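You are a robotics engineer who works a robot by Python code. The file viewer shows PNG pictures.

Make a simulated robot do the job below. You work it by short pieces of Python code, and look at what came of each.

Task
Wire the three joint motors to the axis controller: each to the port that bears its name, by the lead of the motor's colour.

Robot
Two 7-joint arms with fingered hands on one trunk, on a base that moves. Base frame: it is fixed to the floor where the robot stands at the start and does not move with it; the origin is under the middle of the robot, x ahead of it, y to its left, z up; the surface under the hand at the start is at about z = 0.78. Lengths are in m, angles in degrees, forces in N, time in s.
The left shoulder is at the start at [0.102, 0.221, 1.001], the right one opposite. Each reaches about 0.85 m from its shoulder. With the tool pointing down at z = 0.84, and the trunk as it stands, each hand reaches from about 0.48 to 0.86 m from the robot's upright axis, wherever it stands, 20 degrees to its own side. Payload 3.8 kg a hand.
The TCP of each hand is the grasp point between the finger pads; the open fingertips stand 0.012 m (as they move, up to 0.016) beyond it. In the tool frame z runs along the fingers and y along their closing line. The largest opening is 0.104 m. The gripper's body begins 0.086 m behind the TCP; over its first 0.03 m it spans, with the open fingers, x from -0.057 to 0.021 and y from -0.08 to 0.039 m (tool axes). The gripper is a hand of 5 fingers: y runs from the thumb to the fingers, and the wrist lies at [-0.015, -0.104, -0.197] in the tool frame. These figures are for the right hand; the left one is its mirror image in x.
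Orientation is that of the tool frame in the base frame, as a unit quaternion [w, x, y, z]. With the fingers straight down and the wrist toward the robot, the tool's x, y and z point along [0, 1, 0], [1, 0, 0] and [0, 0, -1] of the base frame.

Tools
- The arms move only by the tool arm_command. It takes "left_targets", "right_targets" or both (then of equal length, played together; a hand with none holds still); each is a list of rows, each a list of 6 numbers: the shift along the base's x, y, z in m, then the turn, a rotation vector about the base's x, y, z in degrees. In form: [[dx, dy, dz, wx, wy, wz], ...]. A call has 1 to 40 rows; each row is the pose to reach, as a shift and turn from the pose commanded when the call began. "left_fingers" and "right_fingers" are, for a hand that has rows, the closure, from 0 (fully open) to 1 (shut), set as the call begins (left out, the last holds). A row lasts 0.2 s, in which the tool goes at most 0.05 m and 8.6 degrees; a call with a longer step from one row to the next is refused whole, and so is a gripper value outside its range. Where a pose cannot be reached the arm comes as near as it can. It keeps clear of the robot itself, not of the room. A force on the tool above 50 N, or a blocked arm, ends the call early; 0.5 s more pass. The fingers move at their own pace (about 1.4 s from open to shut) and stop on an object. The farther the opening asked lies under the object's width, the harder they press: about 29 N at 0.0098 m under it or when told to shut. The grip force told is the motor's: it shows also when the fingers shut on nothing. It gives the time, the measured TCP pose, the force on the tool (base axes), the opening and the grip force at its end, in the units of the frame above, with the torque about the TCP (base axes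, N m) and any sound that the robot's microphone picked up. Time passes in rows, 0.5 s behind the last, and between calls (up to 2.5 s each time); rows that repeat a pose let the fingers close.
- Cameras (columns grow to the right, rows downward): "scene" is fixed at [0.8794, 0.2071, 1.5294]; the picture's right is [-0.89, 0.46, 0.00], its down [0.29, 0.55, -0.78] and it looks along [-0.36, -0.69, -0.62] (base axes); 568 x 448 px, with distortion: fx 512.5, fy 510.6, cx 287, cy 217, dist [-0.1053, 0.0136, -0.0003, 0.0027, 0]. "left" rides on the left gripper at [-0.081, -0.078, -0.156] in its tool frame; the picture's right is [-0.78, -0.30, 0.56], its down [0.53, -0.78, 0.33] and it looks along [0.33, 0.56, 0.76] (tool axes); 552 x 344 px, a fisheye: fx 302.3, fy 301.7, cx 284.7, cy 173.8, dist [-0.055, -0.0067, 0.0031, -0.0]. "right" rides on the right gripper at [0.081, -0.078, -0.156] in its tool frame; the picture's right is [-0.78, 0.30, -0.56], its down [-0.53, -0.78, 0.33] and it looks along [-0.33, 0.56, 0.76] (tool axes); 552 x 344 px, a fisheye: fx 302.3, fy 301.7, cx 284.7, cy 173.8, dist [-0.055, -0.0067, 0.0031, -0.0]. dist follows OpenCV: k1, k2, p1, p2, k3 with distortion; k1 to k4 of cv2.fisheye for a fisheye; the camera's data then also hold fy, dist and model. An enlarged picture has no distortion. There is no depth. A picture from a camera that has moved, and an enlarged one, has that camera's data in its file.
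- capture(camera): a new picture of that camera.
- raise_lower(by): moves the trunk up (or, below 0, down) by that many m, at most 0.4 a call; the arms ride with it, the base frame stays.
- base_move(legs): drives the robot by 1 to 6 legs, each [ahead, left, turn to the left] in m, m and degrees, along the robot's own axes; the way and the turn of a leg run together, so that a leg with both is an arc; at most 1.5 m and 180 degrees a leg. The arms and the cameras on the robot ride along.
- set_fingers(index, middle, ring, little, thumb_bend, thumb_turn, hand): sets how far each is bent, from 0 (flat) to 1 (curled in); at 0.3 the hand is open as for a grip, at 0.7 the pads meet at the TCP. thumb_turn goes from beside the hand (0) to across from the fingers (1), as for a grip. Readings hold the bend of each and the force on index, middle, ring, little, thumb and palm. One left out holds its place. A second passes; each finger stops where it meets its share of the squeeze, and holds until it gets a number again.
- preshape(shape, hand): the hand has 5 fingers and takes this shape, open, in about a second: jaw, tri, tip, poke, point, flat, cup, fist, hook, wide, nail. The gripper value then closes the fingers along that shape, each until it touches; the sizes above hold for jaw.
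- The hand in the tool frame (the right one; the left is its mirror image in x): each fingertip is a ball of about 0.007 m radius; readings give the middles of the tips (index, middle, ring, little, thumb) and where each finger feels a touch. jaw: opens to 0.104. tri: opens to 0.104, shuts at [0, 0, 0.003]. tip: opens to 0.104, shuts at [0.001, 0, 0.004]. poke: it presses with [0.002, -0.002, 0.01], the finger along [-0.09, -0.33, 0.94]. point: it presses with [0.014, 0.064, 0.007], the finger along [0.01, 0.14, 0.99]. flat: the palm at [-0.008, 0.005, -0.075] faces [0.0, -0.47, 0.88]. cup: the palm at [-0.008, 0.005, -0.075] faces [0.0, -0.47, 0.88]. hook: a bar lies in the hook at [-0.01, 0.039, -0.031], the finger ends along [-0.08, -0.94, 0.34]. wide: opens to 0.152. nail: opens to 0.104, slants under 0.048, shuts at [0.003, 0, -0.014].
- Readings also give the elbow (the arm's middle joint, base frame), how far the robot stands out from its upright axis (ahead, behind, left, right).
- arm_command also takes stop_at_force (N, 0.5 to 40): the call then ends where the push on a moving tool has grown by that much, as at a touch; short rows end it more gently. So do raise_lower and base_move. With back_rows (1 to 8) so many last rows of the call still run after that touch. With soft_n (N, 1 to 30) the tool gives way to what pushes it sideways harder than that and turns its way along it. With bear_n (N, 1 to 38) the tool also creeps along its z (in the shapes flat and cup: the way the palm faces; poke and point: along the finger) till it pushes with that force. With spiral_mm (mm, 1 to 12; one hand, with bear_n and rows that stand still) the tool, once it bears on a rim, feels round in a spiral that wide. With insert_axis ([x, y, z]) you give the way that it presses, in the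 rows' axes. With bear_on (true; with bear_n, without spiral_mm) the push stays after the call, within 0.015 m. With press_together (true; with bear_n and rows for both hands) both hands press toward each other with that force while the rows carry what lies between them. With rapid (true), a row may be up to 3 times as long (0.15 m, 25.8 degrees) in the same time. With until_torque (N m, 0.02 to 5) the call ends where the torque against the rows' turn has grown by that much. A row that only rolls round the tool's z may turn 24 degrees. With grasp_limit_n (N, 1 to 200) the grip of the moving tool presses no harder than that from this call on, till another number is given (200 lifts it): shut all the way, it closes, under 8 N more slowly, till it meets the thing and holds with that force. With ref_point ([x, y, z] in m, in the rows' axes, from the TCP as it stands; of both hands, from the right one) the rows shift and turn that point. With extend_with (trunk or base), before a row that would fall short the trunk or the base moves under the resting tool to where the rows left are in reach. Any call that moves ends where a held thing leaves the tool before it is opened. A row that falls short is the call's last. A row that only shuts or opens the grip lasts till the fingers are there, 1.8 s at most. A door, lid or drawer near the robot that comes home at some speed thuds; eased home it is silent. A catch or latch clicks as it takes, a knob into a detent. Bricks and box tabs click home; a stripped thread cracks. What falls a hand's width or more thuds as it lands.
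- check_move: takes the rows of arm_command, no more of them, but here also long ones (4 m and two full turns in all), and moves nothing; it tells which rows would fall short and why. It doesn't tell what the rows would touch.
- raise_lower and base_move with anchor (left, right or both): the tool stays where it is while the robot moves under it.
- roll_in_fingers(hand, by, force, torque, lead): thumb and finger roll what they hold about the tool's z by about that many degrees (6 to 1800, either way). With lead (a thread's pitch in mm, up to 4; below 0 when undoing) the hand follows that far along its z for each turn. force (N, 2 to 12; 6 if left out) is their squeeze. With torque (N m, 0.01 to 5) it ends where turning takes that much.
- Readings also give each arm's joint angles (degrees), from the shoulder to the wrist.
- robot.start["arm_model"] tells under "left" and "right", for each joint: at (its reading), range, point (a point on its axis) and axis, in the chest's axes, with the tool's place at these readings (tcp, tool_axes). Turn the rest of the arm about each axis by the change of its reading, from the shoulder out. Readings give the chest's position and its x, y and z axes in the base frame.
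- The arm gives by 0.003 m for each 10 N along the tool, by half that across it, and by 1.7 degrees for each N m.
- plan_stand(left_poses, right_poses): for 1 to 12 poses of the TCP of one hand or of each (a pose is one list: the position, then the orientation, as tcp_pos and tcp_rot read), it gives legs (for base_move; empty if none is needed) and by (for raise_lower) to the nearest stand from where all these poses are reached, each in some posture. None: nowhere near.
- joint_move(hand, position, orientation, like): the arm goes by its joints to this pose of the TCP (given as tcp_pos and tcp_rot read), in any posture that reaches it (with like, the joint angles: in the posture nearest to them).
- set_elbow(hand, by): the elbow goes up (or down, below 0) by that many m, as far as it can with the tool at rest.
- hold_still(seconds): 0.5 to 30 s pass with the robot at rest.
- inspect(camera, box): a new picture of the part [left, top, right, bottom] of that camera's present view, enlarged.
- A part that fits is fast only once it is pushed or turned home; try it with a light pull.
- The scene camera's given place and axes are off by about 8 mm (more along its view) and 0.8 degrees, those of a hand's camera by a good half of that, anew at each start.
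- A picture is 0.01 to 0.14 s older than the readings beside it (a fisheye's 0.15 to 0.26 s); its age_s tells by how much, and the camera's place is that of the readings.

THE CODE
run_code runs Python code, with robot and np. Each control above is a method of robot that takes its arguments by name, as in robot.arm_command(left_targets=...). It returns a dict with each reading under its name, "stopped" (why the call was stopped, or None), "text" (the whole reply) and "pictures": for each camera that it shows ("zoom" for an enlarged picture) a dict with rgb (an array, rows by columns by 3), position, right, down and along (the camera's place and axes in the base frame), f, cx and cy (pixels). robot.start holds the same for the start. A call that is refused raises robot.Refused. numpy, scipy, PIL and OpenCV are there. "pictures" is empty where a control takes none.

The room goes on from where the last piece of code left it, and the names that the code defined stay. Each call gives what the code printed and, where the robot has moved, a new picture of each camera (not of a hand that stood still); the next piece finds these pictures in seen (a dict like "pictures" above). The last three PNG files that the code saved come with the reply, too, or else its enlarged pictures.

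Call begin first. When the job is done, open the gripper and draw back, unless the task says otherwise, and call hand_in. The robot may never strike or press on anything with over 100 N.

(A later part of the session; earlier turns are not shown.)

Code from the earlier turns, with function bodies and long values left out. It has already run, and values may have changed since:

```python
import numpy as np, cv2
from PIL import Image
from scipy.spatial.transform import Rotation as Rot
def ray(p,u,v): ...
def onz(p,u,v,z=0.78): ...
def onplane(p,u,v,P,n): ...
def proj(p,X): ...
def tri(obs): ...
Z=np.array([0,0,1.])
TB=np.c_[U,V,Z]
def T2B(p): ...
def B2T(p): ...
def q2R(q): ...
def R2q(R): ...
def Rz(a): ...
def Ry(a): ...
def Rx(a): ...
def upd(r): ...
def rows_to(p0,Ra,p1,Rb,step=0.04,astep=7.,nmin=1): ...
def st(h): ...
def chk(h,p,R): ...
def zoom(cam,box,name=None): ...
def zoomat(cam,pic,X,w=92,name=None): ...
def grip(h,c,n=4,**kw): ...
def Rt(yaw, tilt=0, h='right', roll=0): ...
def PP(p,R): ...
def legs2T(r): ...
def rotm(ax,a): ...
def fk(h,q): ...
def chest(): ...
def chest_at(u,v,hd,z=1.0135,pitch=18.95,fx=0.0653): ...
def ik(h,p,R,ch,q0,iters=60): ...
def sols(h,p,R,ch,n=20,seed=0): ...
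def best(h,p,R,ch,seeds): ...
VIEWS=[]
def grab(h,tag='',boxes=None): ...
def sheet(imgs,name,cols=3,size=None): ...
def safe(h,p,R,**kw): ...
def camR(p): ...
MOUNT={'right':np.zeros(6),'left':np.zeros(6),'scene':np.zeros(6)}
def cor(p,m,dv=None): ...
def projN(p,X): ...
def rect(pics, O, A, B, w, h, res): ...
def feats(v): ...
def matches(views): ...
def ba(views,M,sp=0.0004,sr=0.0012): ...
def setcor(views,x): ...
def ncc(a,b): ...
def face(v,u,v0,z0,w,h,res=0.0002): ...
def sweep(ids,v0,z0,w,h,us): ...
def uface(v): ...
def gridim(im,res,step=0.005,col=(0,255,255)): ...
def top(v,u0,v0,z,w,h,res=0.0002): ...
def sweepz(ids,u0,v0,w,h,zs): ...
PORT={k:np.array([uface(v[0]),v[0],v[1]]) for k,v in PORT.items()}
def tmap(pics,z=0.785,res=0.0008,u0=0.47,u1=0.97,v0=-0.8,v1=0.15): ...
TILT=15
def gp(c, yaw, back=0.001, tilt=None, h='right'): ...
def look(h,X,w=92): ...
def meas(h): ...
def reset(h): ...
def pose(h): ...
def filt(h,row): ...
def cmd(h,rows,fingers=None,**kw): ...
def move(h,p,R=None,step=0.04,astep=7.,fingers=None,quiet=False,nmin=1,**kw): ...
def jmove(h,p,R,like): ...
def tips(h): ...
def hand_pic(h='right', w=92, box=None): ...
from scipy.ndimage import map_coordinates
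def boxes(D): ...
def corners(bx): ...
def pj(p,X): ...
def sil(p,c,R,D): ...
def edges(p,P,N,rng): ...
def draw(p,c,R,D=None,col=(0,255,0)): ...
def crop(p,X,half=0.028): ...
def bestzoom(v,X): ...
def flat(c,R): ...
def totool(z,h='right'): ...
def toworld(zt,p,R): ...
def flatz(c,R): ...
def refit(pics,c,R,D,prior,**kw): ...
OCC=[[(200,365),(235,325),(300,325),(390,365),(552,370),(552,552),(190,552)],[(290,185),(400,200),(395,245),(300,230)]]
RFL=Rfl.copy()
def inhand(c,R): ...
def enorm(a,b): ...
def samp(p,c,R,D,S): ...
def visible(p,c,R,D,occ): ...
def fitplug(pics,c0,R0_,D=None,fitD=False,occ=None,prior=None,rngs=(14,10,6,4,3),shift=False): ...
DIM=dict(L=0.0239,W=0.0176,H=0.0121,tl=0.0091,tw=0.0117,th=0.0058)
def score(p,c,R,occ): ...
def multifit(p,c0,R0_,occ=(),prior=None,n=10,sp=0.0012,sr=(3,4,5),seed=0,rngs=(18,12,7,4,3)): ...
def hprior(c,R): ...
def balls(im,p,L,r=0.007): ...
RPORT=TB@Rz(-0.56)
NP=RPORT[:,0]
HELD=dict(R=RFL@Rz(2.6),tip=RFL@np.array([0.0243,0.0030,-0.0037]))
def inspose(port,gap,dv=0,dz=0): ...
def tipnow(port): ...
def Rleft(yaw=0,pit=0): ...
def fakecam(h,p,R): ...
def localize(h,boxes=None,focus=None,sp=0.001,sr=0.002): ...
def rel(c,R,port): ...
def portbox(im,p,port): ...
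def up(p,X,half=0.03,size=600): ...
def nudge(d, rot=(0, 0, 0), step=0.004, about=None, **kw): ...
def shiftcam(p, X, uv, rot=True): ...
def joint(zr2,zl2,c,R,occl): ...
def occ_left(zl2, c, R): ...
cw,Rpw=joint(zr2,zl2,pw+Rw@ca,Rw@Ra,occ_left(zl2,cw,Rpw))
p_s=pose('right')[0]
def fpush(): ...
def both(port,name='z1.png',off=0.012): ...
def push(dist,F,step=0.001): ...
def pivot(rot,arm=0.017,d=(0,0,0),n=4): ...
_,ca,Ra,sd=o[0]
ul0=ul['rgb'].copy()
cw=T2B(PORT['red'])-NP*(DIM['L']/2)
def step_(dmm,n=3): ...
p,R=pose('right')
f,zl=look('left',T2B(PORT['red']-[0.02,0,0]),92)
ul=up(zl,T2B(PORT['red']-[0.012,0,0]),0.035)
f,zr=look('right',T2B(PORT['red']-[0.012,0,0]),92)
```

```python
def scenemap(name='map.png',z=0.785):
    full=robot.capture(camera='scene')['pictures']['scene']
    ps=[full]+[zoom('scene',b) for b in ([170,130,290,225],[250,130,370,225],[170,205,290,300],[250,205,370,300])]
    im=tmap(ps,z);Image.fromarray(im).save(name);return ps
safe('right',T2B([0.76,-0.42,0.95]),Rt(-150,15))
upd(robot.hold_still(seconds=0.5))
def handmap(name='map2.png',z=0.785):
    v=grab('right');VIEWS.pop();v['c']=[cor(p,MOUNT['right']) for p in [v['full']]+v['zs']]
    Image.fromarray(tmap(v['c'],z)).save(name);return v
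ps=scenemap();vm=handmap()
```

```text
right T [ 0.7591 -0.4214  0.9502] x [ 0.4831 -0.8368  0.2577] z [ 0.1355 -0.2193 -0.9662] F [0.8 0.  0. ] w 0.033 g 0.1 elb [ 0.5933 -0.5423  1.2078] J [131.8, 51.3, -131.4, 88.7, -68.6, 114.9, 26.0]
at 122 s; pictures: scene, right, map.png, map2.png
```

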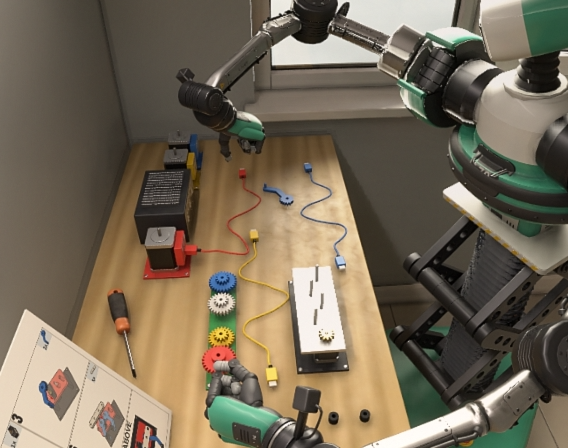

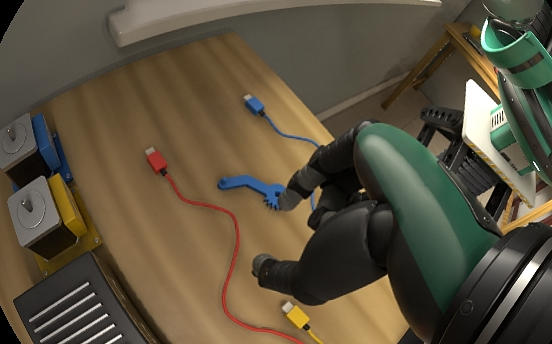

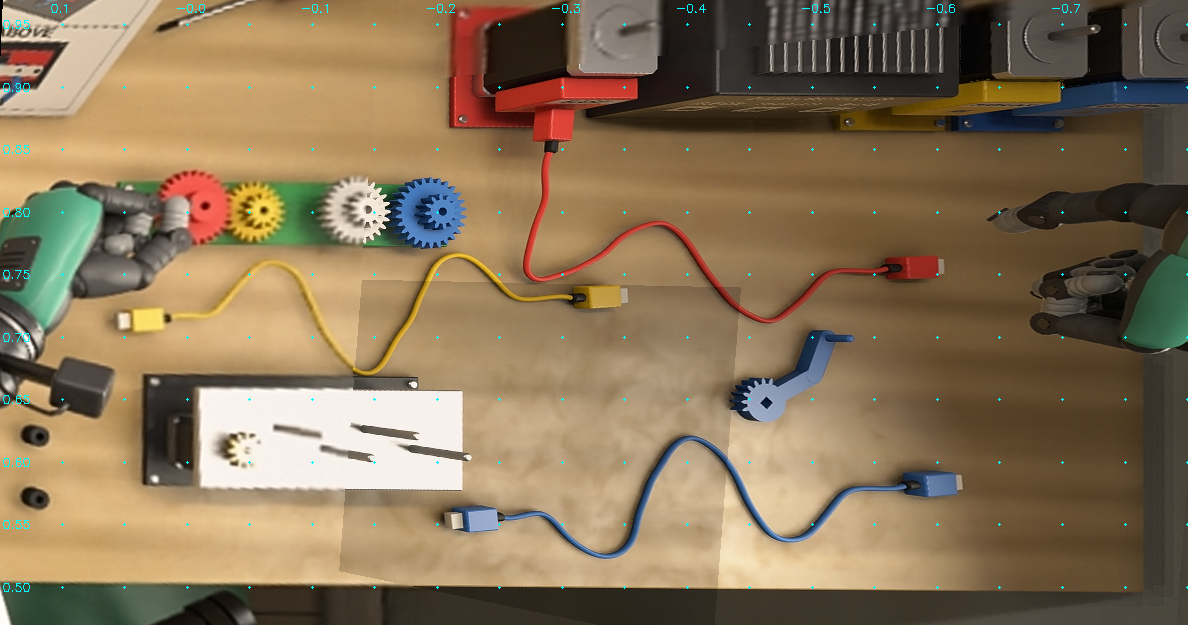

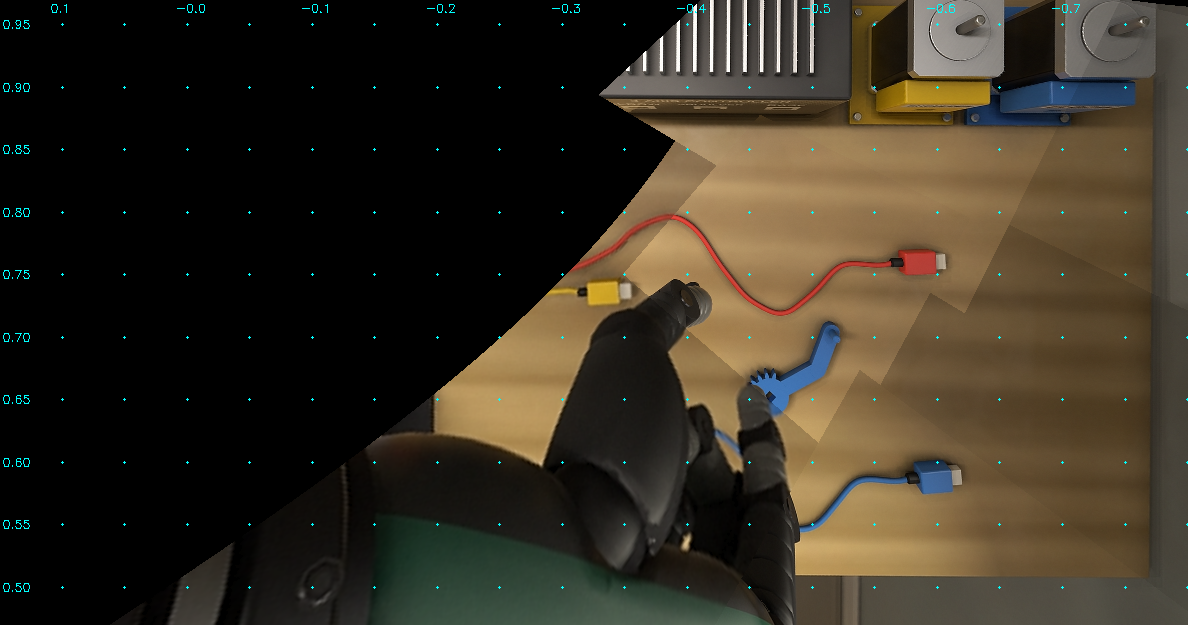

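```python
from scipy.interpolate import splprep,splev
from scipy.optimize import minimize
def m2t(x,y): return np.array([0.97-y*0.0008,0.15-x*0.0008])
REST=dict(red=[(583,203),(620,209),(650,243),(678,266),(712,245),(745,188),(778,165),(808,190),(824,250),(855,289),(895,274),(930,255),(983,258)],
 yellow=[(170,318),(215,313),(245,280),(273,262),(305,285),(330,345),(368,373),(405,335),(428,280),(458,254),(490,270),(525,298),(574,297)],
 blue=[(505,517),(545,514),(575,540),(607,555),(635,530),(655,470),(692,437),(728,462),(755,515),(790,539),(825,515),(858,489),(905,487)])
def restshape(n,N=30):
    P=np.array([m2t(*p) for p in REST[n]]);t,_=splprep(P.T,s=0);Q=np.array(splev(np.linspace(0,1,500),t)).T
    s=np.r_[0,np.cumsum(np.linalg.norm(np.diff(Q,axis=0),axis=1))];ss=np.linspace(0,s[-1],N+1)
    Q=np.c_[np.interp(ss,s,Q[:,0]),np.interp(ss,s,Q[:,1])];a=np.unwrap(np.arctan2(*np.diff(Q,axis=0).T[::-1]));return Q,a,s[-1]
def planar(n,vB,vA,u0=0.845):
    Q,a,L=restshape(n);N=len(a);l=L/N;k0=np.diff(a)
    aB=-np.pi;aA=0.0
    def shape(x): aa=np.r_[aB,x,aA];return aa,np.array([u0,vB])+np.r_[[[0,0]],np.cumsum(l*np.c_[np.cos(aa),np.sin(aa)],0)]
    x0=(a+np.linspace(aB-a[0],aA-a[-1],N))[1:-1]
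    r=minimize(lambda x:((np.diff(shape(x)[0])-k0)**2).sum(),x0,constraints=dict(type='eq',fun=lambda x:(shape(x)[1][-1]-[u0,vA])*10),method='SLSQP')
    return shape(r.x)[1],L
im=tmap(ps)
for n,vB,vA,col in [('red',-0.2634,-0.4675,(255,0,0)),('yellow',-0.4163,-0.5687,(255,255,0)),('blue',-0.365,-0.662,(0,80,255))]:
    Q,L=planar(n,vB,vA);print(n,L)
    cv2.polylines(im,[np.c_[(0.15-Q[:,1])/0.0008,(0.97-Q[:,0])/0.0008].astype(np.int32)],False,col,2,cv2.LINE_AA)
Image.fromarray(im).save('map.png')
```

```text
red 0.4506638236131822
yellow 0.45608256449246176
blue 0.44422177450658423
at 122 s; pictures: map.png
```

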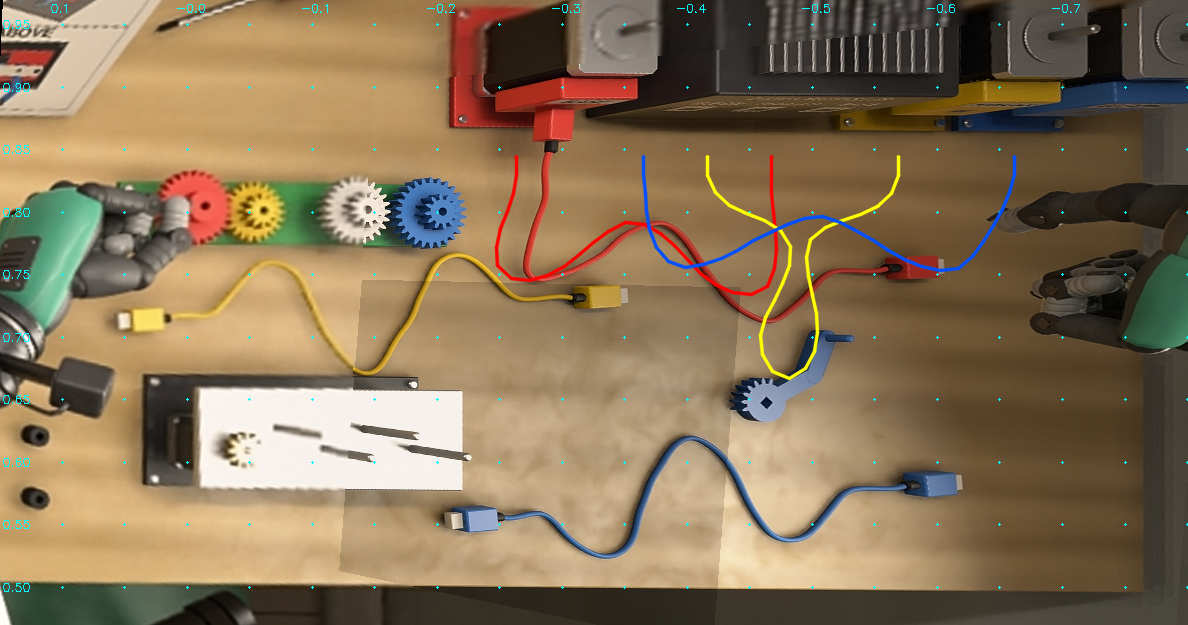

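```python
def findplug(cT,yaw,name='fit.png',n=8,zc=0.787,sp=0.002,occ=(),flat_=True):
    # plug resting on the bench, measured with the right camera at the filtered hand pose
    f,z=look('right',T2B(cT),100);p,R=pose('right');zw=toworld(totool(z),p,R)
    pr=lambda c,R_:np.r_[R_[2,0]*(40 if flat_ else 4),R_[2,1]*(40 if flat_ else 4),(c[2]-zc)/(0.0003 if flat_ else 0.003)]
    R_=TB@Rz(90+yaw);col=colourcentre(zw,T2B(cT),zc)
    o=multifit(zw,T2B(cT) if col is None else col,R_,occ,prior=pr,n=n,sp=sp*0.5,sr=(0,0,5),rngs=(25,18,12,7,4,3));_,c,Rp,sd=o[0]
    e=Rot.from_matrix(TB.T@Rp).as_euler('ZYX',degrees=True);y=e[0]-90;y=yaw+(y-yaw+180)%360-180
    print('plug',B2T(c),'yaw',round(y,1),'pitch,roll',e[1:].round(1));Image.fromarray(draw(zw,c,Rp)).save(name);return c,y
HUE='red'
def colourcentre(p,X,zc):
    hsv=cv2.cvtColor(p['rgb'],cv2.COLOR_RGB2HSV).astype(int);h,s,v=hsv[...,0],hsv[...,1],hsv[...,2]
    m={'red':((h<7)|(h>172))&(s>120),'yellow':(h>19)&(h<32)&(s>175),'blue':(h>95)&(h<120)&(s>70)}[HUE].astype(np.uint8)
    k=max(3,int(0.007*p['f']/np.linalg.norm(X-p['position'])));m=cv2.morphologyEx(m,cv2.MORPH_OPEN,cv2.getStructuringElement(cv2.MORPH_ELLIPSE,(k,k)))
    nl,lab,stt,cen=cv2.connectedComponentsWithStats(m)
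    if nl<2: return None
    uv=proj(p,X);i=1+np.argmin(np.linalg.norm(cen[1:]-uv,axis=1));return onz(p,cen[i][0],cen[i][1],zc)
CAIM=np.array([0.0026,-0.0016,0.0050])
def grasp_pose(c,yaw,up_=0):
    R=Rt(yaw,TILT);return c-R@CAIM+[0,0,up_],R
p,R=grasp_pose(T2B([0.76,-0.585,0.787]),-180,0.10);safe('right',p,R)
p,R=grasp_pose(T2B([0.76,-0.585,0.787]),-180,0.045);safe('right',p,R,step=0.02)
upd(robot.hold_still(seconds=0.5))
c,y=findplug([0.76,-0.585,0.787],-180)
```

```text
right T [ 0.7579 -0.5801  0.8903] x [-0.001  -0.9648  0.263 ] z [-0.0027 -0.263  -0.9648] F [-0.2 -0.1  0.9] w 0.033 g 0.1 elb [ 0.5587 -0.6112  1.1588] J [127.2, 67.8, -135.7, 73.8, -71.7, 113.6, 28.2]
right T [ 0.7594 -0.5812  0.8361] x [ 0.0012 -0.966   0.2585] z [-0.0043 -0.2585 -0.966 ] F [-0.   0.3  0.1] w 0.033 g 0.0 elb [ 0.5708 -0.603   1.1408] J [117.8, 66.0, -133.5, 70.3, -71.2, 107.1, 26.3]
scores [1.83, 1.83, 1.83, 1.83, 1.83, 1.83, 1.82, 1.82]
plug [ 0.7598 -0.5859  0.7876] yaw -176.9 pitch,roll [-2.9 -0.5]
at 125 s; pictures: scene, right, fit.png
```

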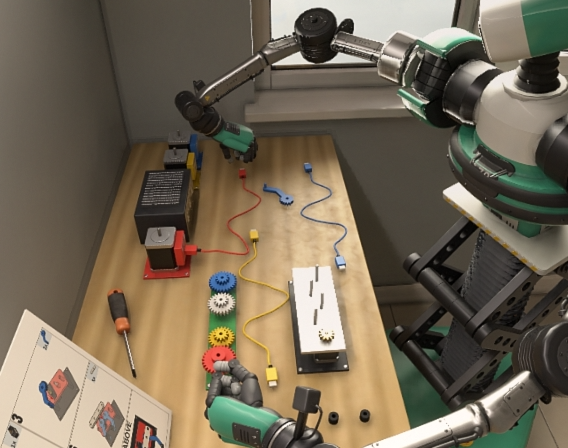

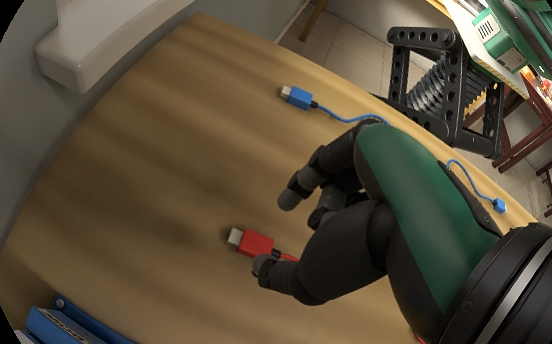

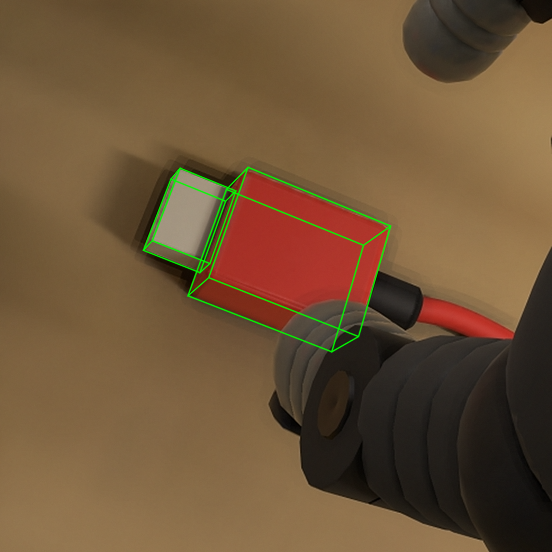

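```python
def descend(c,y,occ=()):
    c=np.array([c[0],c[1],0.787])
    p,R=grasp_pose(c,y,0.016);safe('right',p,R,step=0.012)
    p,R=grasp_pose(c,y,0.005);move('right',p,R,step=0.003,stop_at_force=3,quiet=True)
    upd(robot.hold_still(seconds=0.5))
    zt,_=hand_pic();p0,R0_=pose('right');c0=R0_.T@(c-p0);up_=R0_.T@Z;h0=c0@up_
    pr=lambda c_,R_:np.r_[R_[:,0]@up_*40,R_[:,1]@up_*40,(c_@up_-h0)/0.0005]
    o=multifit(zt,c0,RFL,occ,prior=pr,n=5,sp=0.0008,sr=(0,0,2));_,ct,Rt_,sd=o[0];inhand(ct,Rt_)
    c2=p0+R0_@ct;c2[2]=0.787;y2=y+Rot.from_matrix(RFL.T@Rt_).as_euler('ZYX',degrees=True)[0]
    print('shift',B2T(c2-c)*1000,y2-y)
    if np.linalg.norm(c2-c)<0.004 and abs(y2-y)<6: c,y=c2,y2
    p,R=grasp_pose(c,y,0.003);move('right',p,R,step=0.002,quiet=True)
    r=cmd('right',[[0,0,-0.0007*(k+1),0,0,0] for k in range(10)],stop_at_force=2.5);st('right');tips('right')
    zt2,_=hand_pic()
    o=multifit(zt2,CAIM,RFL,occ,prior=hprior,n=4,sp=0.0008,sr=(0,0,2));_,cb,Rb,sd=o[0];inhand(cb,Rb)
    sheet([draw(zt,ct,Rt_),draw(zt2,cb,Rb)],'fit.png',cols=2);return cb,Rb
cb,Rb=descend(c,y)
```

```text
right T [ 0.758  -0.5821  0.8074] x [ 0.0507 -0.9648  0.2582] z [ 0.0144 -0.2578 -0.9661] F [-0.4  0.7 -0.7] w 0.033 g 0.0 elb [ 0.5711 -0.6014  1.1315] J [110.4, 66.4, -128.6, 70.8, -74.8, 103.9, 24.7]
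scores [2.1, 2.1, 2.1, 2.1, 2.1]
centre [ 1.135  -3.5302  9.1749] yaw,pitch(+ nose down),roll [-0.5 -1.2  0. ] tip in plug axes [24.5046  3.3634 -8.1302]
shift [2.2367 0.0885 0.    ] -0.4839269649183393
STOPPED stopped in row 5 (right hand): the force on the tool changed by as much as was asked; the commanded pose now lies on the row's line, as far along as the tool got
right T [ 0.76  -0.582  0.792] x [ 0.0427 -0.965   0.2587] z [ 0.0159 -0.2582 -0.966 ] F [-0.3  0.4  0.6] w 0.0334 g 0.0 elb [ 0.5785 -0.5936  1.1229] J [107.7, 64.7, -128.4, 68.4, -73.8, 101.9, 24.2]
  w 0.0334 g 0.0 ff [0.1, 0.0, 0.0, 0.0, 1.5, 0.0] idx [0.0002, 0.0238, 0.0034] th [-0.0004, -0.0248, 0.003] touch [None, None, None, None, [-0.0052, -0.0268, 0.012]]
scores [2.1, 2.1, 2.1, 2.1]
centre [ 2.9494 -1.308   5.5052] yaw,pitch(+ nose down),roll [ 0.1 -1.2  0.1] tip in plug axes [25.3121  1.3425 -4.1086]
at 130 s; pictures: scene, right, fit.png
```

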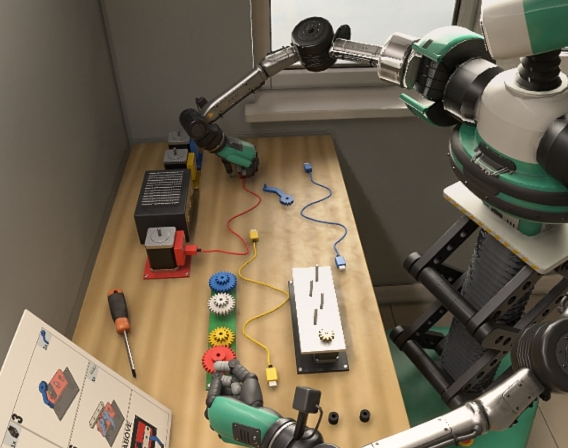

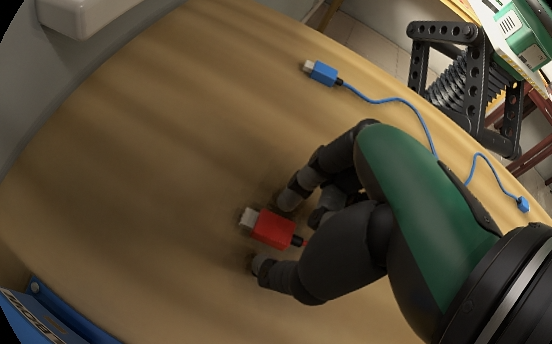

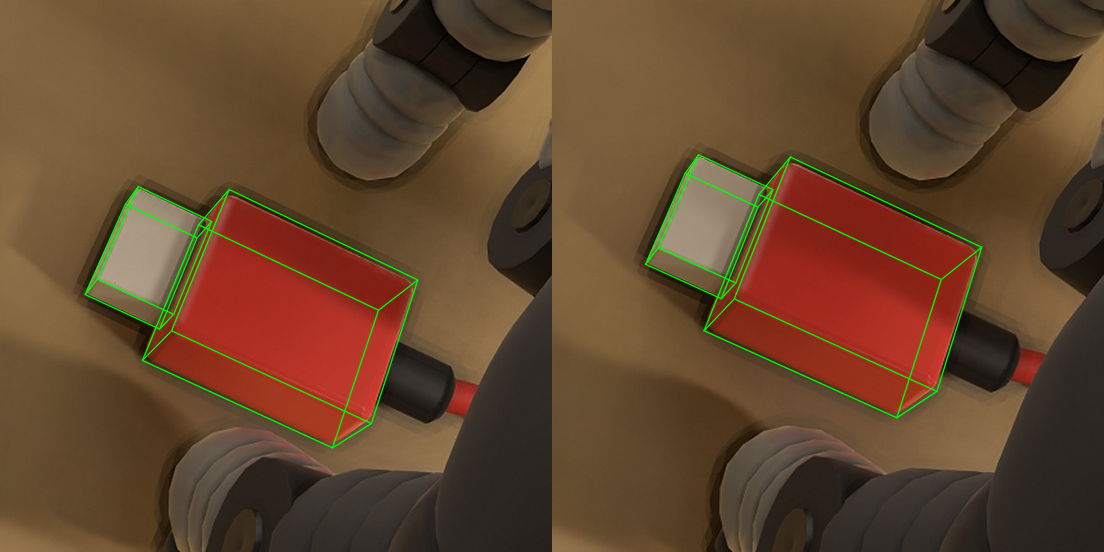

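```python
def close_lift(hgt=0.036):
    cmd('right',[[0,0,0.0003,0,0,0]]*4,fingers=1.0,grasp_limit_n=6)
    cmd('right',[[0,0,0,0,0,0]]*3,fingers=1.0,grasp_limit_n=200);tips('right')
    p,R=pose('right');move('right',p+[0,0,hgt],R,step=0.008);tips('right')
    return handfit()
def handfit(name='fit.png',occ=None):
    global ca,Ra
    zt,zw=hand_pic()
    pr=lambda c,R:np.r_[hprior(c,R),(c[2]-0.0052)/0.0003]
    o=multifit(zt,CAIM+[0.0005,0,0],RFL@Rz(2),OCC if occ is None else occ,prior=pr,n=6,sp=0.0008);_,ca,Ra,sd=o[0];inhand(ca,Ra)
    e=Rot.from_matrix(RFL.T@Ra).as_euler('ZYX',degrees=True)
    HELD['R']=RFL@Rot.from_euler('ZYX',[e[0],e[1]+1,e[2]],degrees=True).as_matrix();HELD['tip']=ca+Ra[:,0]*(DIM['L']/2+DIM['tl'])
    Image.fromarray(draw(zt,ca,Ra)).save(name)
close_lift(0.04)
safe('right',T2B([0.80,-0.53,0.835]),Rt(-145,15),step=0.02,astep=5)
p,R=inspose('BASE',0.03);safe('right',p+[0,0,0.004],R,step=0.02,astep=5)
handfit();ps=scenemap()
```

```text
w 0.01 g 29.1 ff [27.7, 0.0, 0.1, 0.0, 27.8, 0.1] idx [0.0013, 0.0134, 0.0044] th [-0.0017, -0.013, 0.0027] touch [[0.0, 0.008, 0.0037], None, None, None, [-0.001, -0.0088, 0.0031]]
right T [ 0.7607 -0.5819  0.8325] x [ 0.0436 -0.9649  0.2588] z [ 0.0148 -0.2584 -0.9659] F [ 0.9 -0.1 -0.5] w 0.0102 g 29.2 elb [ 0.5668 -0.6069  1.1342] J [113.1, 67.8, -126.8, 71.9, -75.8, 107.8, 25.6]
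  w 0.0102 g 29.2 ff [26.0, 0.2, 0.0, 0.0, 26.0, 0.0] idx [0.0014, 0.012, 0.0038] th [0.0031, -0.0133, 0.0023] touch [[0.0006, 0.0081, 0.0036], None, None, None, [0.003, -0.0084, 0.0027]]
scores [1.81, 1.8, 1.8, 1.79, 1.79, 1.79]
centre [ 4.6453 -1.76    5.2917] yaw,pitch(+ nose down),roll [-6.6 -2.   3.1] tip in plug axes [26.7499 -0.6527 -3.1672]
right T [ 0.7997 -0.5295  0.8356] x [ 0.5553 -0.7912  0.256 ] z [ 0.1455 -0.2106 -0.9667] F [ 0.2 -0.4  0.1] w 0.0097 g 29.0 elb [ 0.5858 -0.5782  1.1428] J [113.5, 60.7, -126.5, 79.3, -88.9, 105.6, 7.8]
right T [ 0.8216 -0.4689  0.8286] x [0.9647 0.1139 0.2373] z [ 0.2413 -0.0225 -0.9702] F [ 0.6 -0.1 -1.1] w 0.0097 g 28.5 elb [ 0.5665 -0.606   1.1391] J [115.3, 67.5, -126.6, 105.0, -122.6, 94.1, -27.3]
scores [1.96, 1.96, 1.96, 1.96, 1.95, 1.95]
centre [ 3.5644 -1.6761  5.5965] yaw,pitch(+ nose down),roll [-4.5  1.   0.4] tip in plug axes [25.8673  0.028  -4.8672]
at 140 s; pictures: scene, right, fit.png, map.png
```

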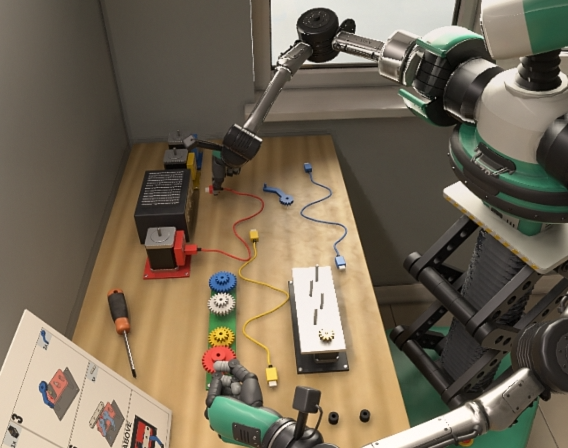

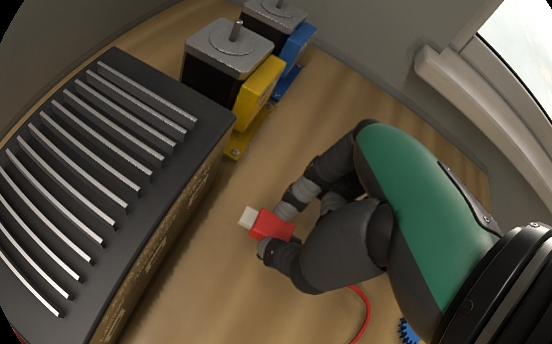

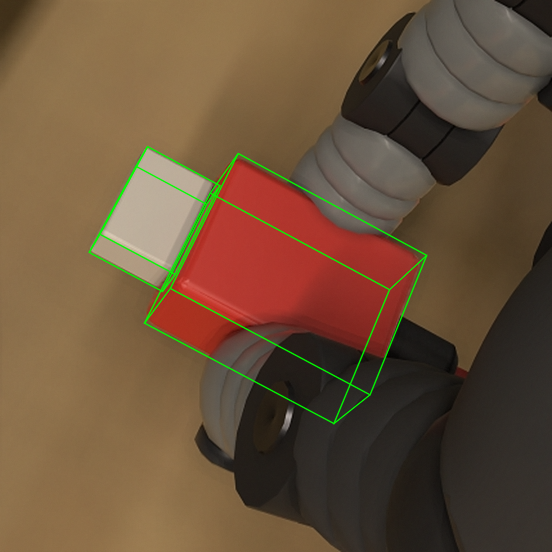

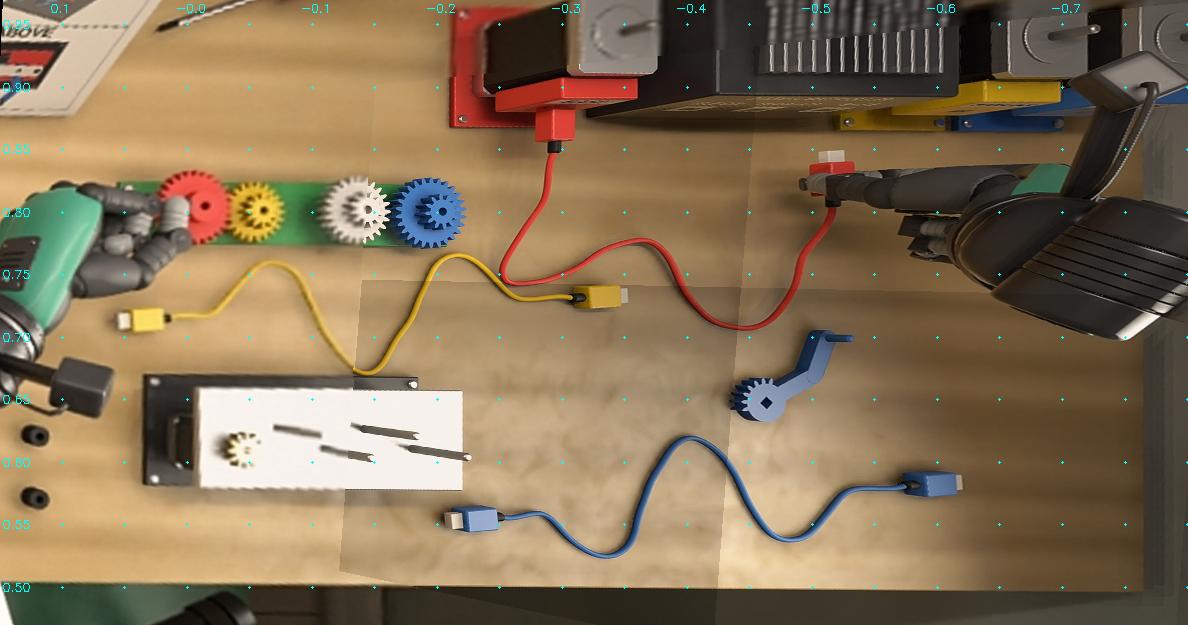

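```python
def frame(im,p,port,a=0.012,b=0.008,col=(0,255,255)):
    X=T2B(PORT[port])+np.array([[0,i*a,j*b] for i,j in ((1,1),(1,-1),(-1,-1),(-1,1))])@RPORT.T
    cv2.polylines(im,[(pj(p,X)*16).astype(np.int32)],True,col,1,cv2.LINE_AA,4);return im
def bright(im,g=0.6): return np.clip((im/255.)**g*255,0,255).astype(np.uint8)
p,R=inspose('BASE',0.028,dv=0.002);move('right',p,R,step=0.004)
upd(robot.hold_still(seconds=0.5));handfit()
def views(port):
    global zrp,zrh,zlp
    p,R=pose('right');X=T2B(PORT[port])
    _,z=look('right',X,92);zrp=toworld(totool(z),p,R)
    zt,_=hand_pic();zrh=toworld(zt,p,R)
    _,zlp=look('left',X-NP*0.02,92)
    return p,R
p,R=views('BASE');X=T2B(PORT['BASE'])
a=up(zrp,X,0.02);b=up(zlp,X-NP*0.02,0.045);a['rgb']=bright(a['rgb']);b['rgb']=bright(b['rgb'])
sheet([a['rgb'],b['rgb'],frame(a['rgb'].copy(),a,'BASE'),frame(draw(b,p+R@ca,R@Ra),b,'BASE')],'z1.png',cols=2)
```

```text
right T [ 0.8249 -0.4678  0.8256] x [0.9559 0.0662 0.2862] z [ 0.286   0.0125 -0.9581] F [ 0.3  0.  -0.1] w 0.0097 g 28.9 elb [ 0.5644 -0.6099  1.138 ] J [114.6, 68.6, -126.0, 105.5, -123.1, 92.3, -23.8]
scores [1.2, 0.86, 0.86, 0.85, 0.73, 0.61]
centre [-0.1796 -1.2025  5.292 ] yaw,pitch(+ nose down),roll [21.9 -9.8 -0.4] tip in plug axes [20.4379  8.9381 -1.5764]
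at 142 s; pictures: scene, right, fit.png, z1.png
```

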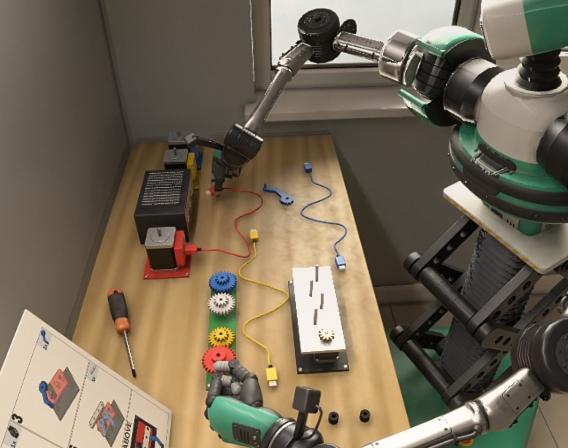

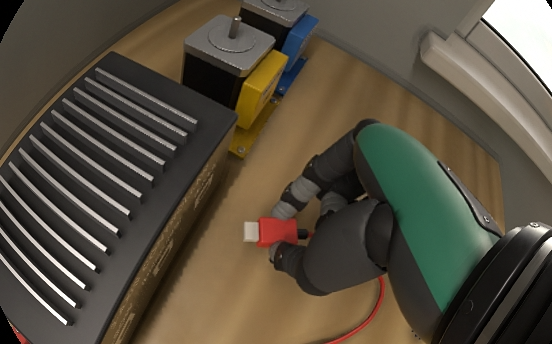

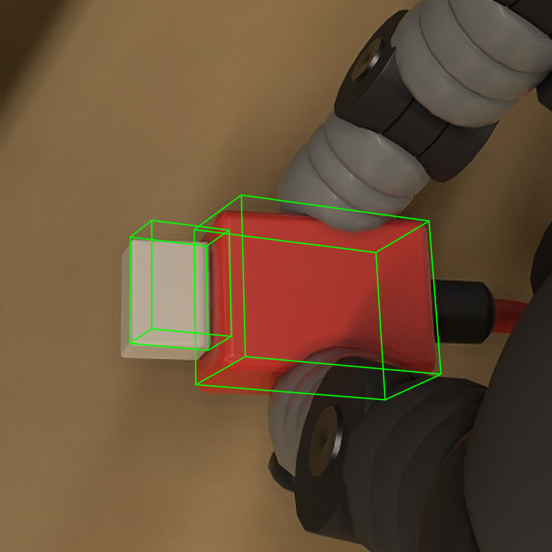

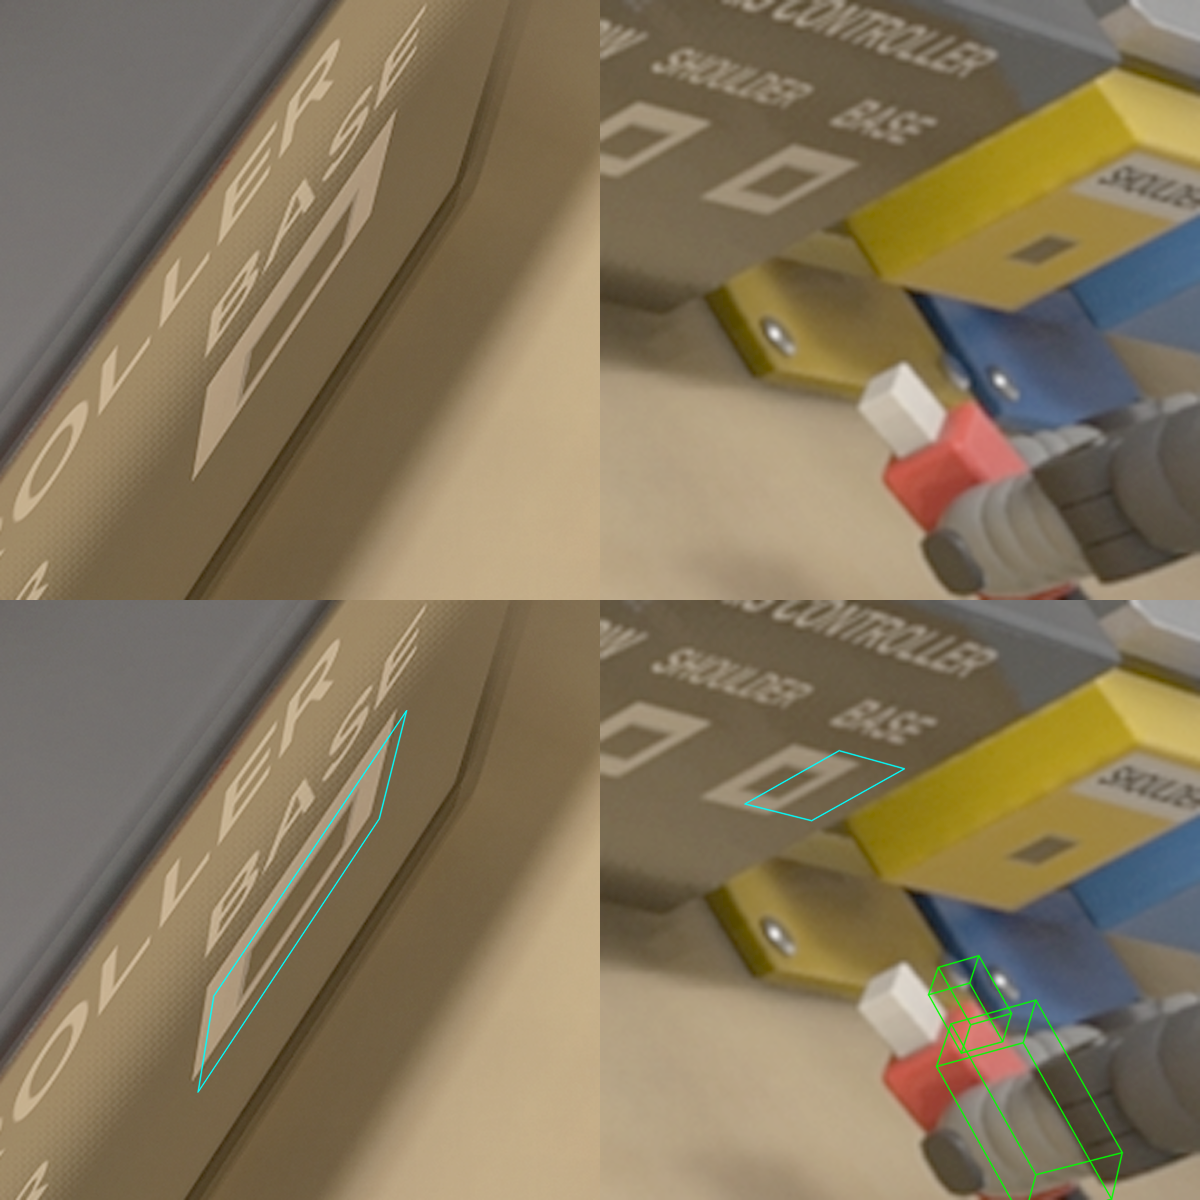

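```python
tips('right')
cmd('right',[[0]*6]*5,fingers=1.0,grasp_limit_n=10);tips('right')
upd(robot.hold_still(seconds=1));tips('right')
zt,zw=hand_pic();Image.fromarray(zt['rgb']).save('z1.png')
```

```text
w 0.0098 g 28.9 ff [27.8, 0.1, 0.0, 0.0, 27.8, 0.1] idx [0.002, 0.0121, 0.004] th [-0.0056, -0.0119, 0.002] touch [[0.0005, 0.0088, 0.0045], None, None, None, [-0.0042, -0.0086, 0.002]]
  w 0.0118 g 10.3 ff [10.8, 0.0, 0.0, 0.0, 10.8, 0.0] idx [0.0012, 0.0121, 0.0035] th [0.0014, -0.0143, 0.0027] touch [[0.0004, 0.0083, 0.0044], None, None, None, [0.0014, -0.0096, 0.003]]
  w 0.0117 g 10.1 ff [9.5, 0.1, 0.1, 0.0, 9.6, 0.0] idx [0.0012, 0.0121, 0.0035] th [0.0006, -0.0157, 0.0031] touch [[0.0004, 0.0083, 0.0046], None, None, None, [0.0017, -0.0105, 0.0032]]
at 144 s; pictures: scene, z1.png
```

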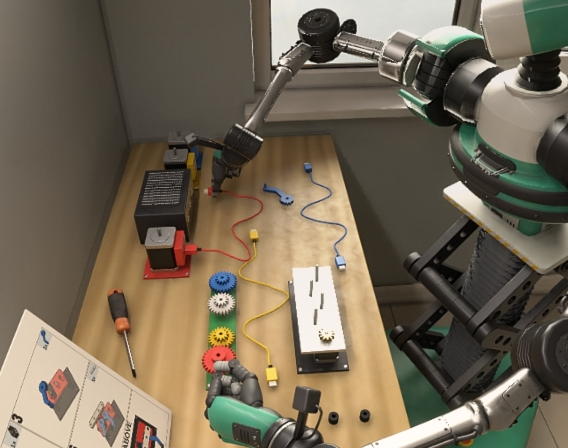

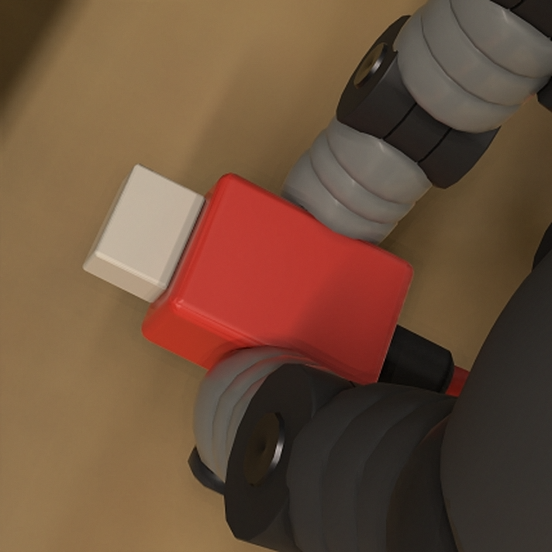

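```python
def regport(p,port,rng=45):
    ctrl=port.isupper();X0=T2B(PORT[port])
    yy,zz_=np.meshgrid(np.arange(-0.016,0.01601,0.0004) if ctrl else np.arange(-0.012,0.01201,0.0003),np.arange(-0.0105,0.01051,0.0004) if ctrl else np.arange(-0.008,0.00801,0.0003))
    soft=lambda a,b:np.clip((a-np.abs(yy))/0.0004+.5,0,1)*np.clip((b-np.abs(zz_))/0.0004+.5,0,1)
    T_=(soft(0.012,0.008)-soft(0.00675,0.00375)) if ctrl else -soft(0.00675,0.00375)
    T_=(T_-T_.mean()).ravel();T_/=np.linalg.norm(T_)
    uv=pj(p,X0+np.c_[0*yy.ravel(),yy.ravel(),zz_.ravel()]@RPORT.T)
    im=p['rgb'].astype(np.float32)
    ch={'red':im[...,0]-im[...,1],'yellow':im[...,0]+im[...,1]-2*im[...,2],'blue':im[...,2]-im[...,0]}.get(port,im.mean(2))
    ch=cv2.GaussianBlur(ch,(0,0),0.7)
    def sc(s):
        v=map_coordinates(ch,[uv[:,1]+s[1],uv[:,0]+s[0]],order=1,mode='nearest');v=v-v.mean();return v@T_/(np.linalg.norm(v)+1e-6)
    g=np.arange(-rng,rng+1,2.);S=np.array([[sc((a,b)) for a in g] for b in g]);i,j=np.unravel_index(S.argmax(),S.shape)
    r=minimize(lambda s:-sc(s),[g[j],g[i]],method='Nelder-Mead',options=dict(initial_simplex=np.array([[g[j],g[i]],[g[j]+1,g[i]],[g[j],g[i]+1]])))
    print('reg',port,r.x.round(1),round(-r.fun,2));return r.x
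def shifted(p,s): q={k:v for k,v in p.items() if k!='lab'};q['cx']=p['cx']+s[0];q['cy']=p['cy']+s[1];return q
def camshift(p,port,s):
    # same picture shift, expressed as a shift of the camera
    X=T2B(PORT[port]);uv=proj(p,X)+s;o,dv=ray(p,*uv);w=X-o;return w-(w@dv)*dv
def measure(port,useright=True,t0=None,sl=None):
    global cw,Rpw,tsh,sleft
    handfit('h.png');p,R=views(port);X=T2B(PORT[port])
    if useright: tsh=camshift(zrp,port,regport(zrp,port,36))
    elif t0 is not None: tsh=t0
    sleft=regport(zlp,port) if sl is None else sl
    zl2=shifted(zlp,sleft);zr2=dict(zrh,position=zrh['position']+tsh);print('right cam shift',(RPORT.T@tsh*1000).round(1))
    c=p+tsh+R@ca;Rp=R@Ra;rel(c,Rp,port)
    # let the left picture's first guess slide along the right camera's ray
    cw,Rpw=joint(zr2,zl2,c+0.001*(c-zr2['position'])/0.18,Rp,occ_left(zl2,c,Rp));t,e=rel(cw,Rpw,port)
    b=up(zl2,(cw+X)/2,0.04);b['rgb']=bright(b['rgb']);a=up(dict(zrp,position=zrp['position']+tsh),X,0.02);a['rgb']=bright(a['rgb'])
    sheet([draw(zr2,cw,Rpw),portbox(draw(b,cw,Rpw),b,port),portbox(a['rgb'],a,port)],'z1.png',cols=3);return t,e
cmd('right',[[0]*6]*3,fingers=1.0,grasp_limit_n=12);tips('right')
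t,e=measure('BASE')
```

```text
w 0.0115 g 11.8 ff [11.0, 0.1, 0.1, 0.1, 11.2, 0.0] idx [0.0014, 0.0117, 0.0039] th [0.0005, -0.0144, 0.003] touch [[0.002, 0.0084, 0.004], None, None, None, [0.0012, -0.0095, 0.0028]]
scores [1.96, 1.96, 1.96, 1.95, 1.24, 1.08]
centre [ 4.0871 -3.0319  5.5152] yaw,pitch(+ nose down),roll [ 1.9 -2.9 -1.1] tip in plug axes [26.3836  3.7297 -3.2143]
reg BASE [-2. -8.] 0.84
reg BASE [-12.5  -1.4] 0.91
right cam shift [-0.6  0.6 -0.4]
tip from port mm [-28.54   5.01   1.79] yaw,pitch(+down),roll [ 6.4 -4.5 -1.7]
score 4.214503989944353
tip from port mm [-28.57   4.75   1.21] yaw,pitch(+down),roll [ 6.5 -4.6 -1.7]
at 145 s; pictures: scene, h.png, z1.png
```

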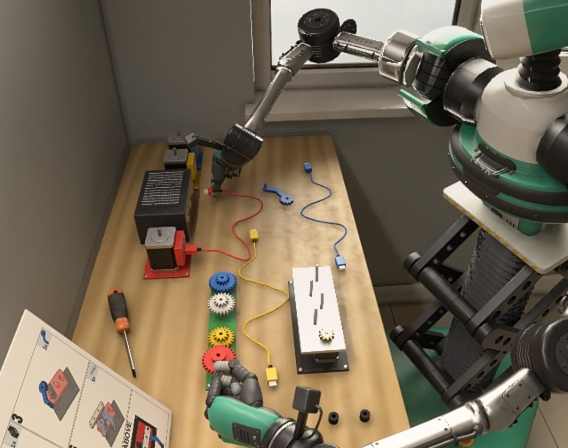

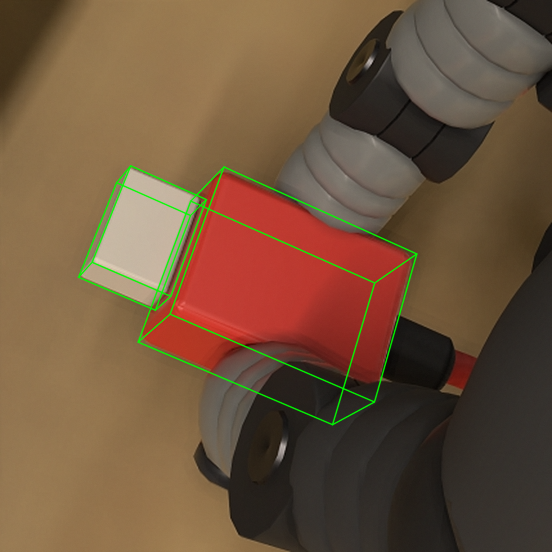

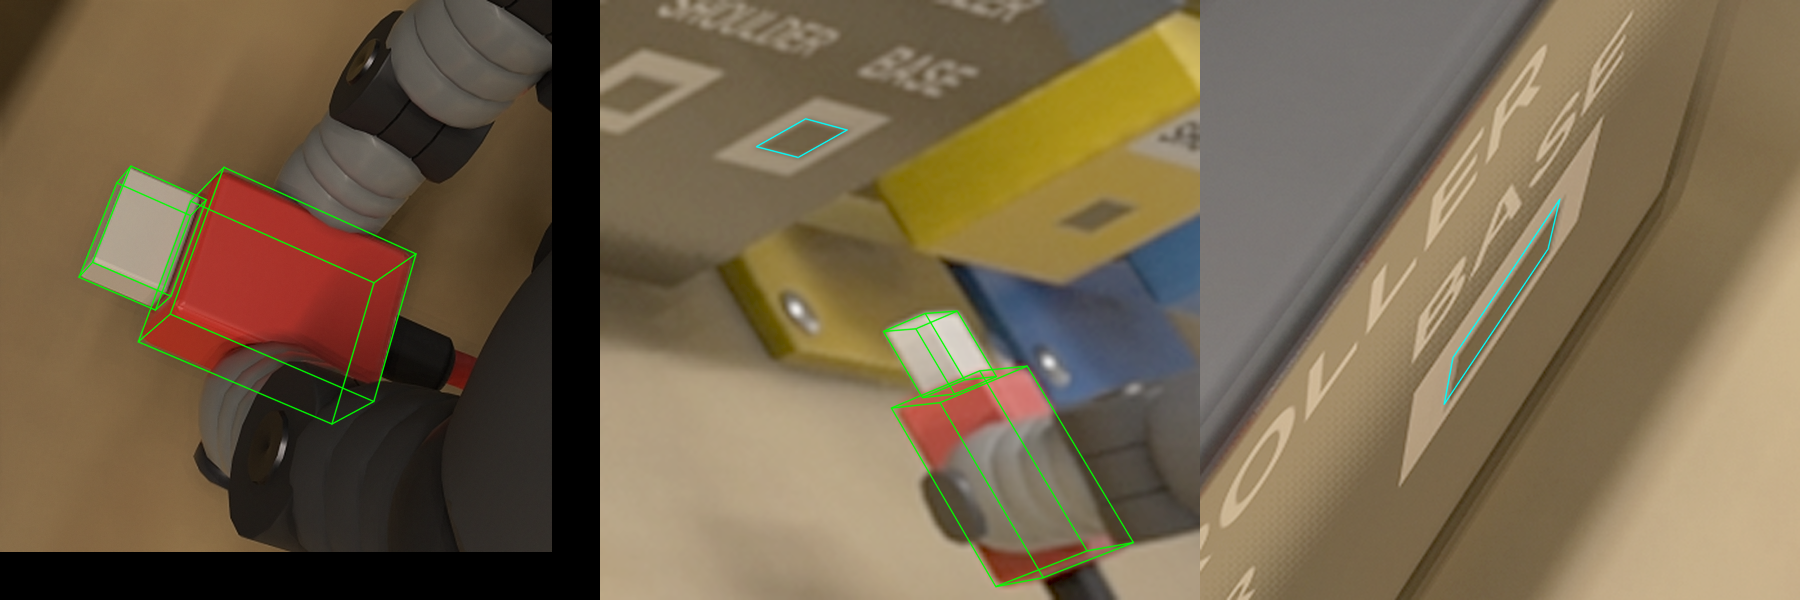

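```python
def correct(t,e,gap,yaw=-1.5,**kw):
    return nudge([-gap*1000-t[0]*1000,-t[1]*1000,-t[2]*1000],(yaw-e[0],-e[1],-e[2]),astep=2.5,**kw)
correct(t,e,0.033);upd(robot.hold_still(seconds=0.6));tips('right')
t,e=measure('BASE')
```

```text
right T [ 0.8203 -0.4693  0.8266] x [ 0.9746 -0.0776  0.2101] z [ 0.2117  0.0124 -0.9773] F [-0.1  0.1 -0.2] w 0.0115 g 11.8 elb [ 0.5705 -0.6005  1.1389] J [113.4, 65.9, -123.6, 100.0, -114.4, 95.2, -22.4]
  w 0.0115 g 12.0 ff [11.1, 0.0, 0.0, 0.0, 11.2, 0.0] idx [0.0014, 0.0117, 0.0039] th [-0.0001, -0.0154, 0.0034] touch [[0.0023, 0.0081, 0.0037], None, None, None, [0.0003, -0.0101, 0.0038]]
scores [1.98, 1.84, 1.84, 1.32, 1.23, 1.14]
centre [ 3.6776 -3.0134  5.4458] yaw,pitch(+ nose down),roll [ 0.6  3.3 -0.9] tip in plug axes [25.9713  3.2294 -5.541 ]
reg BASE [ -0.  -14.8] 0.52
reg BASE [-12.5  -1.6] 0.91
right cam shift [-0.7  1.4 -0.6]
tip from port mm [-33.38   0.83  -1.89] yaw,pitch(+down),roll [-2.8  6.1  0.7]
score 3.956151491339365
tip from port mm [-33.22   1.53  -0.01] yaw,pitch(+down),roll [ 0.2 -1.7  0.8]
at 146 s; pictures: scene, right, h.png, z1.png
```

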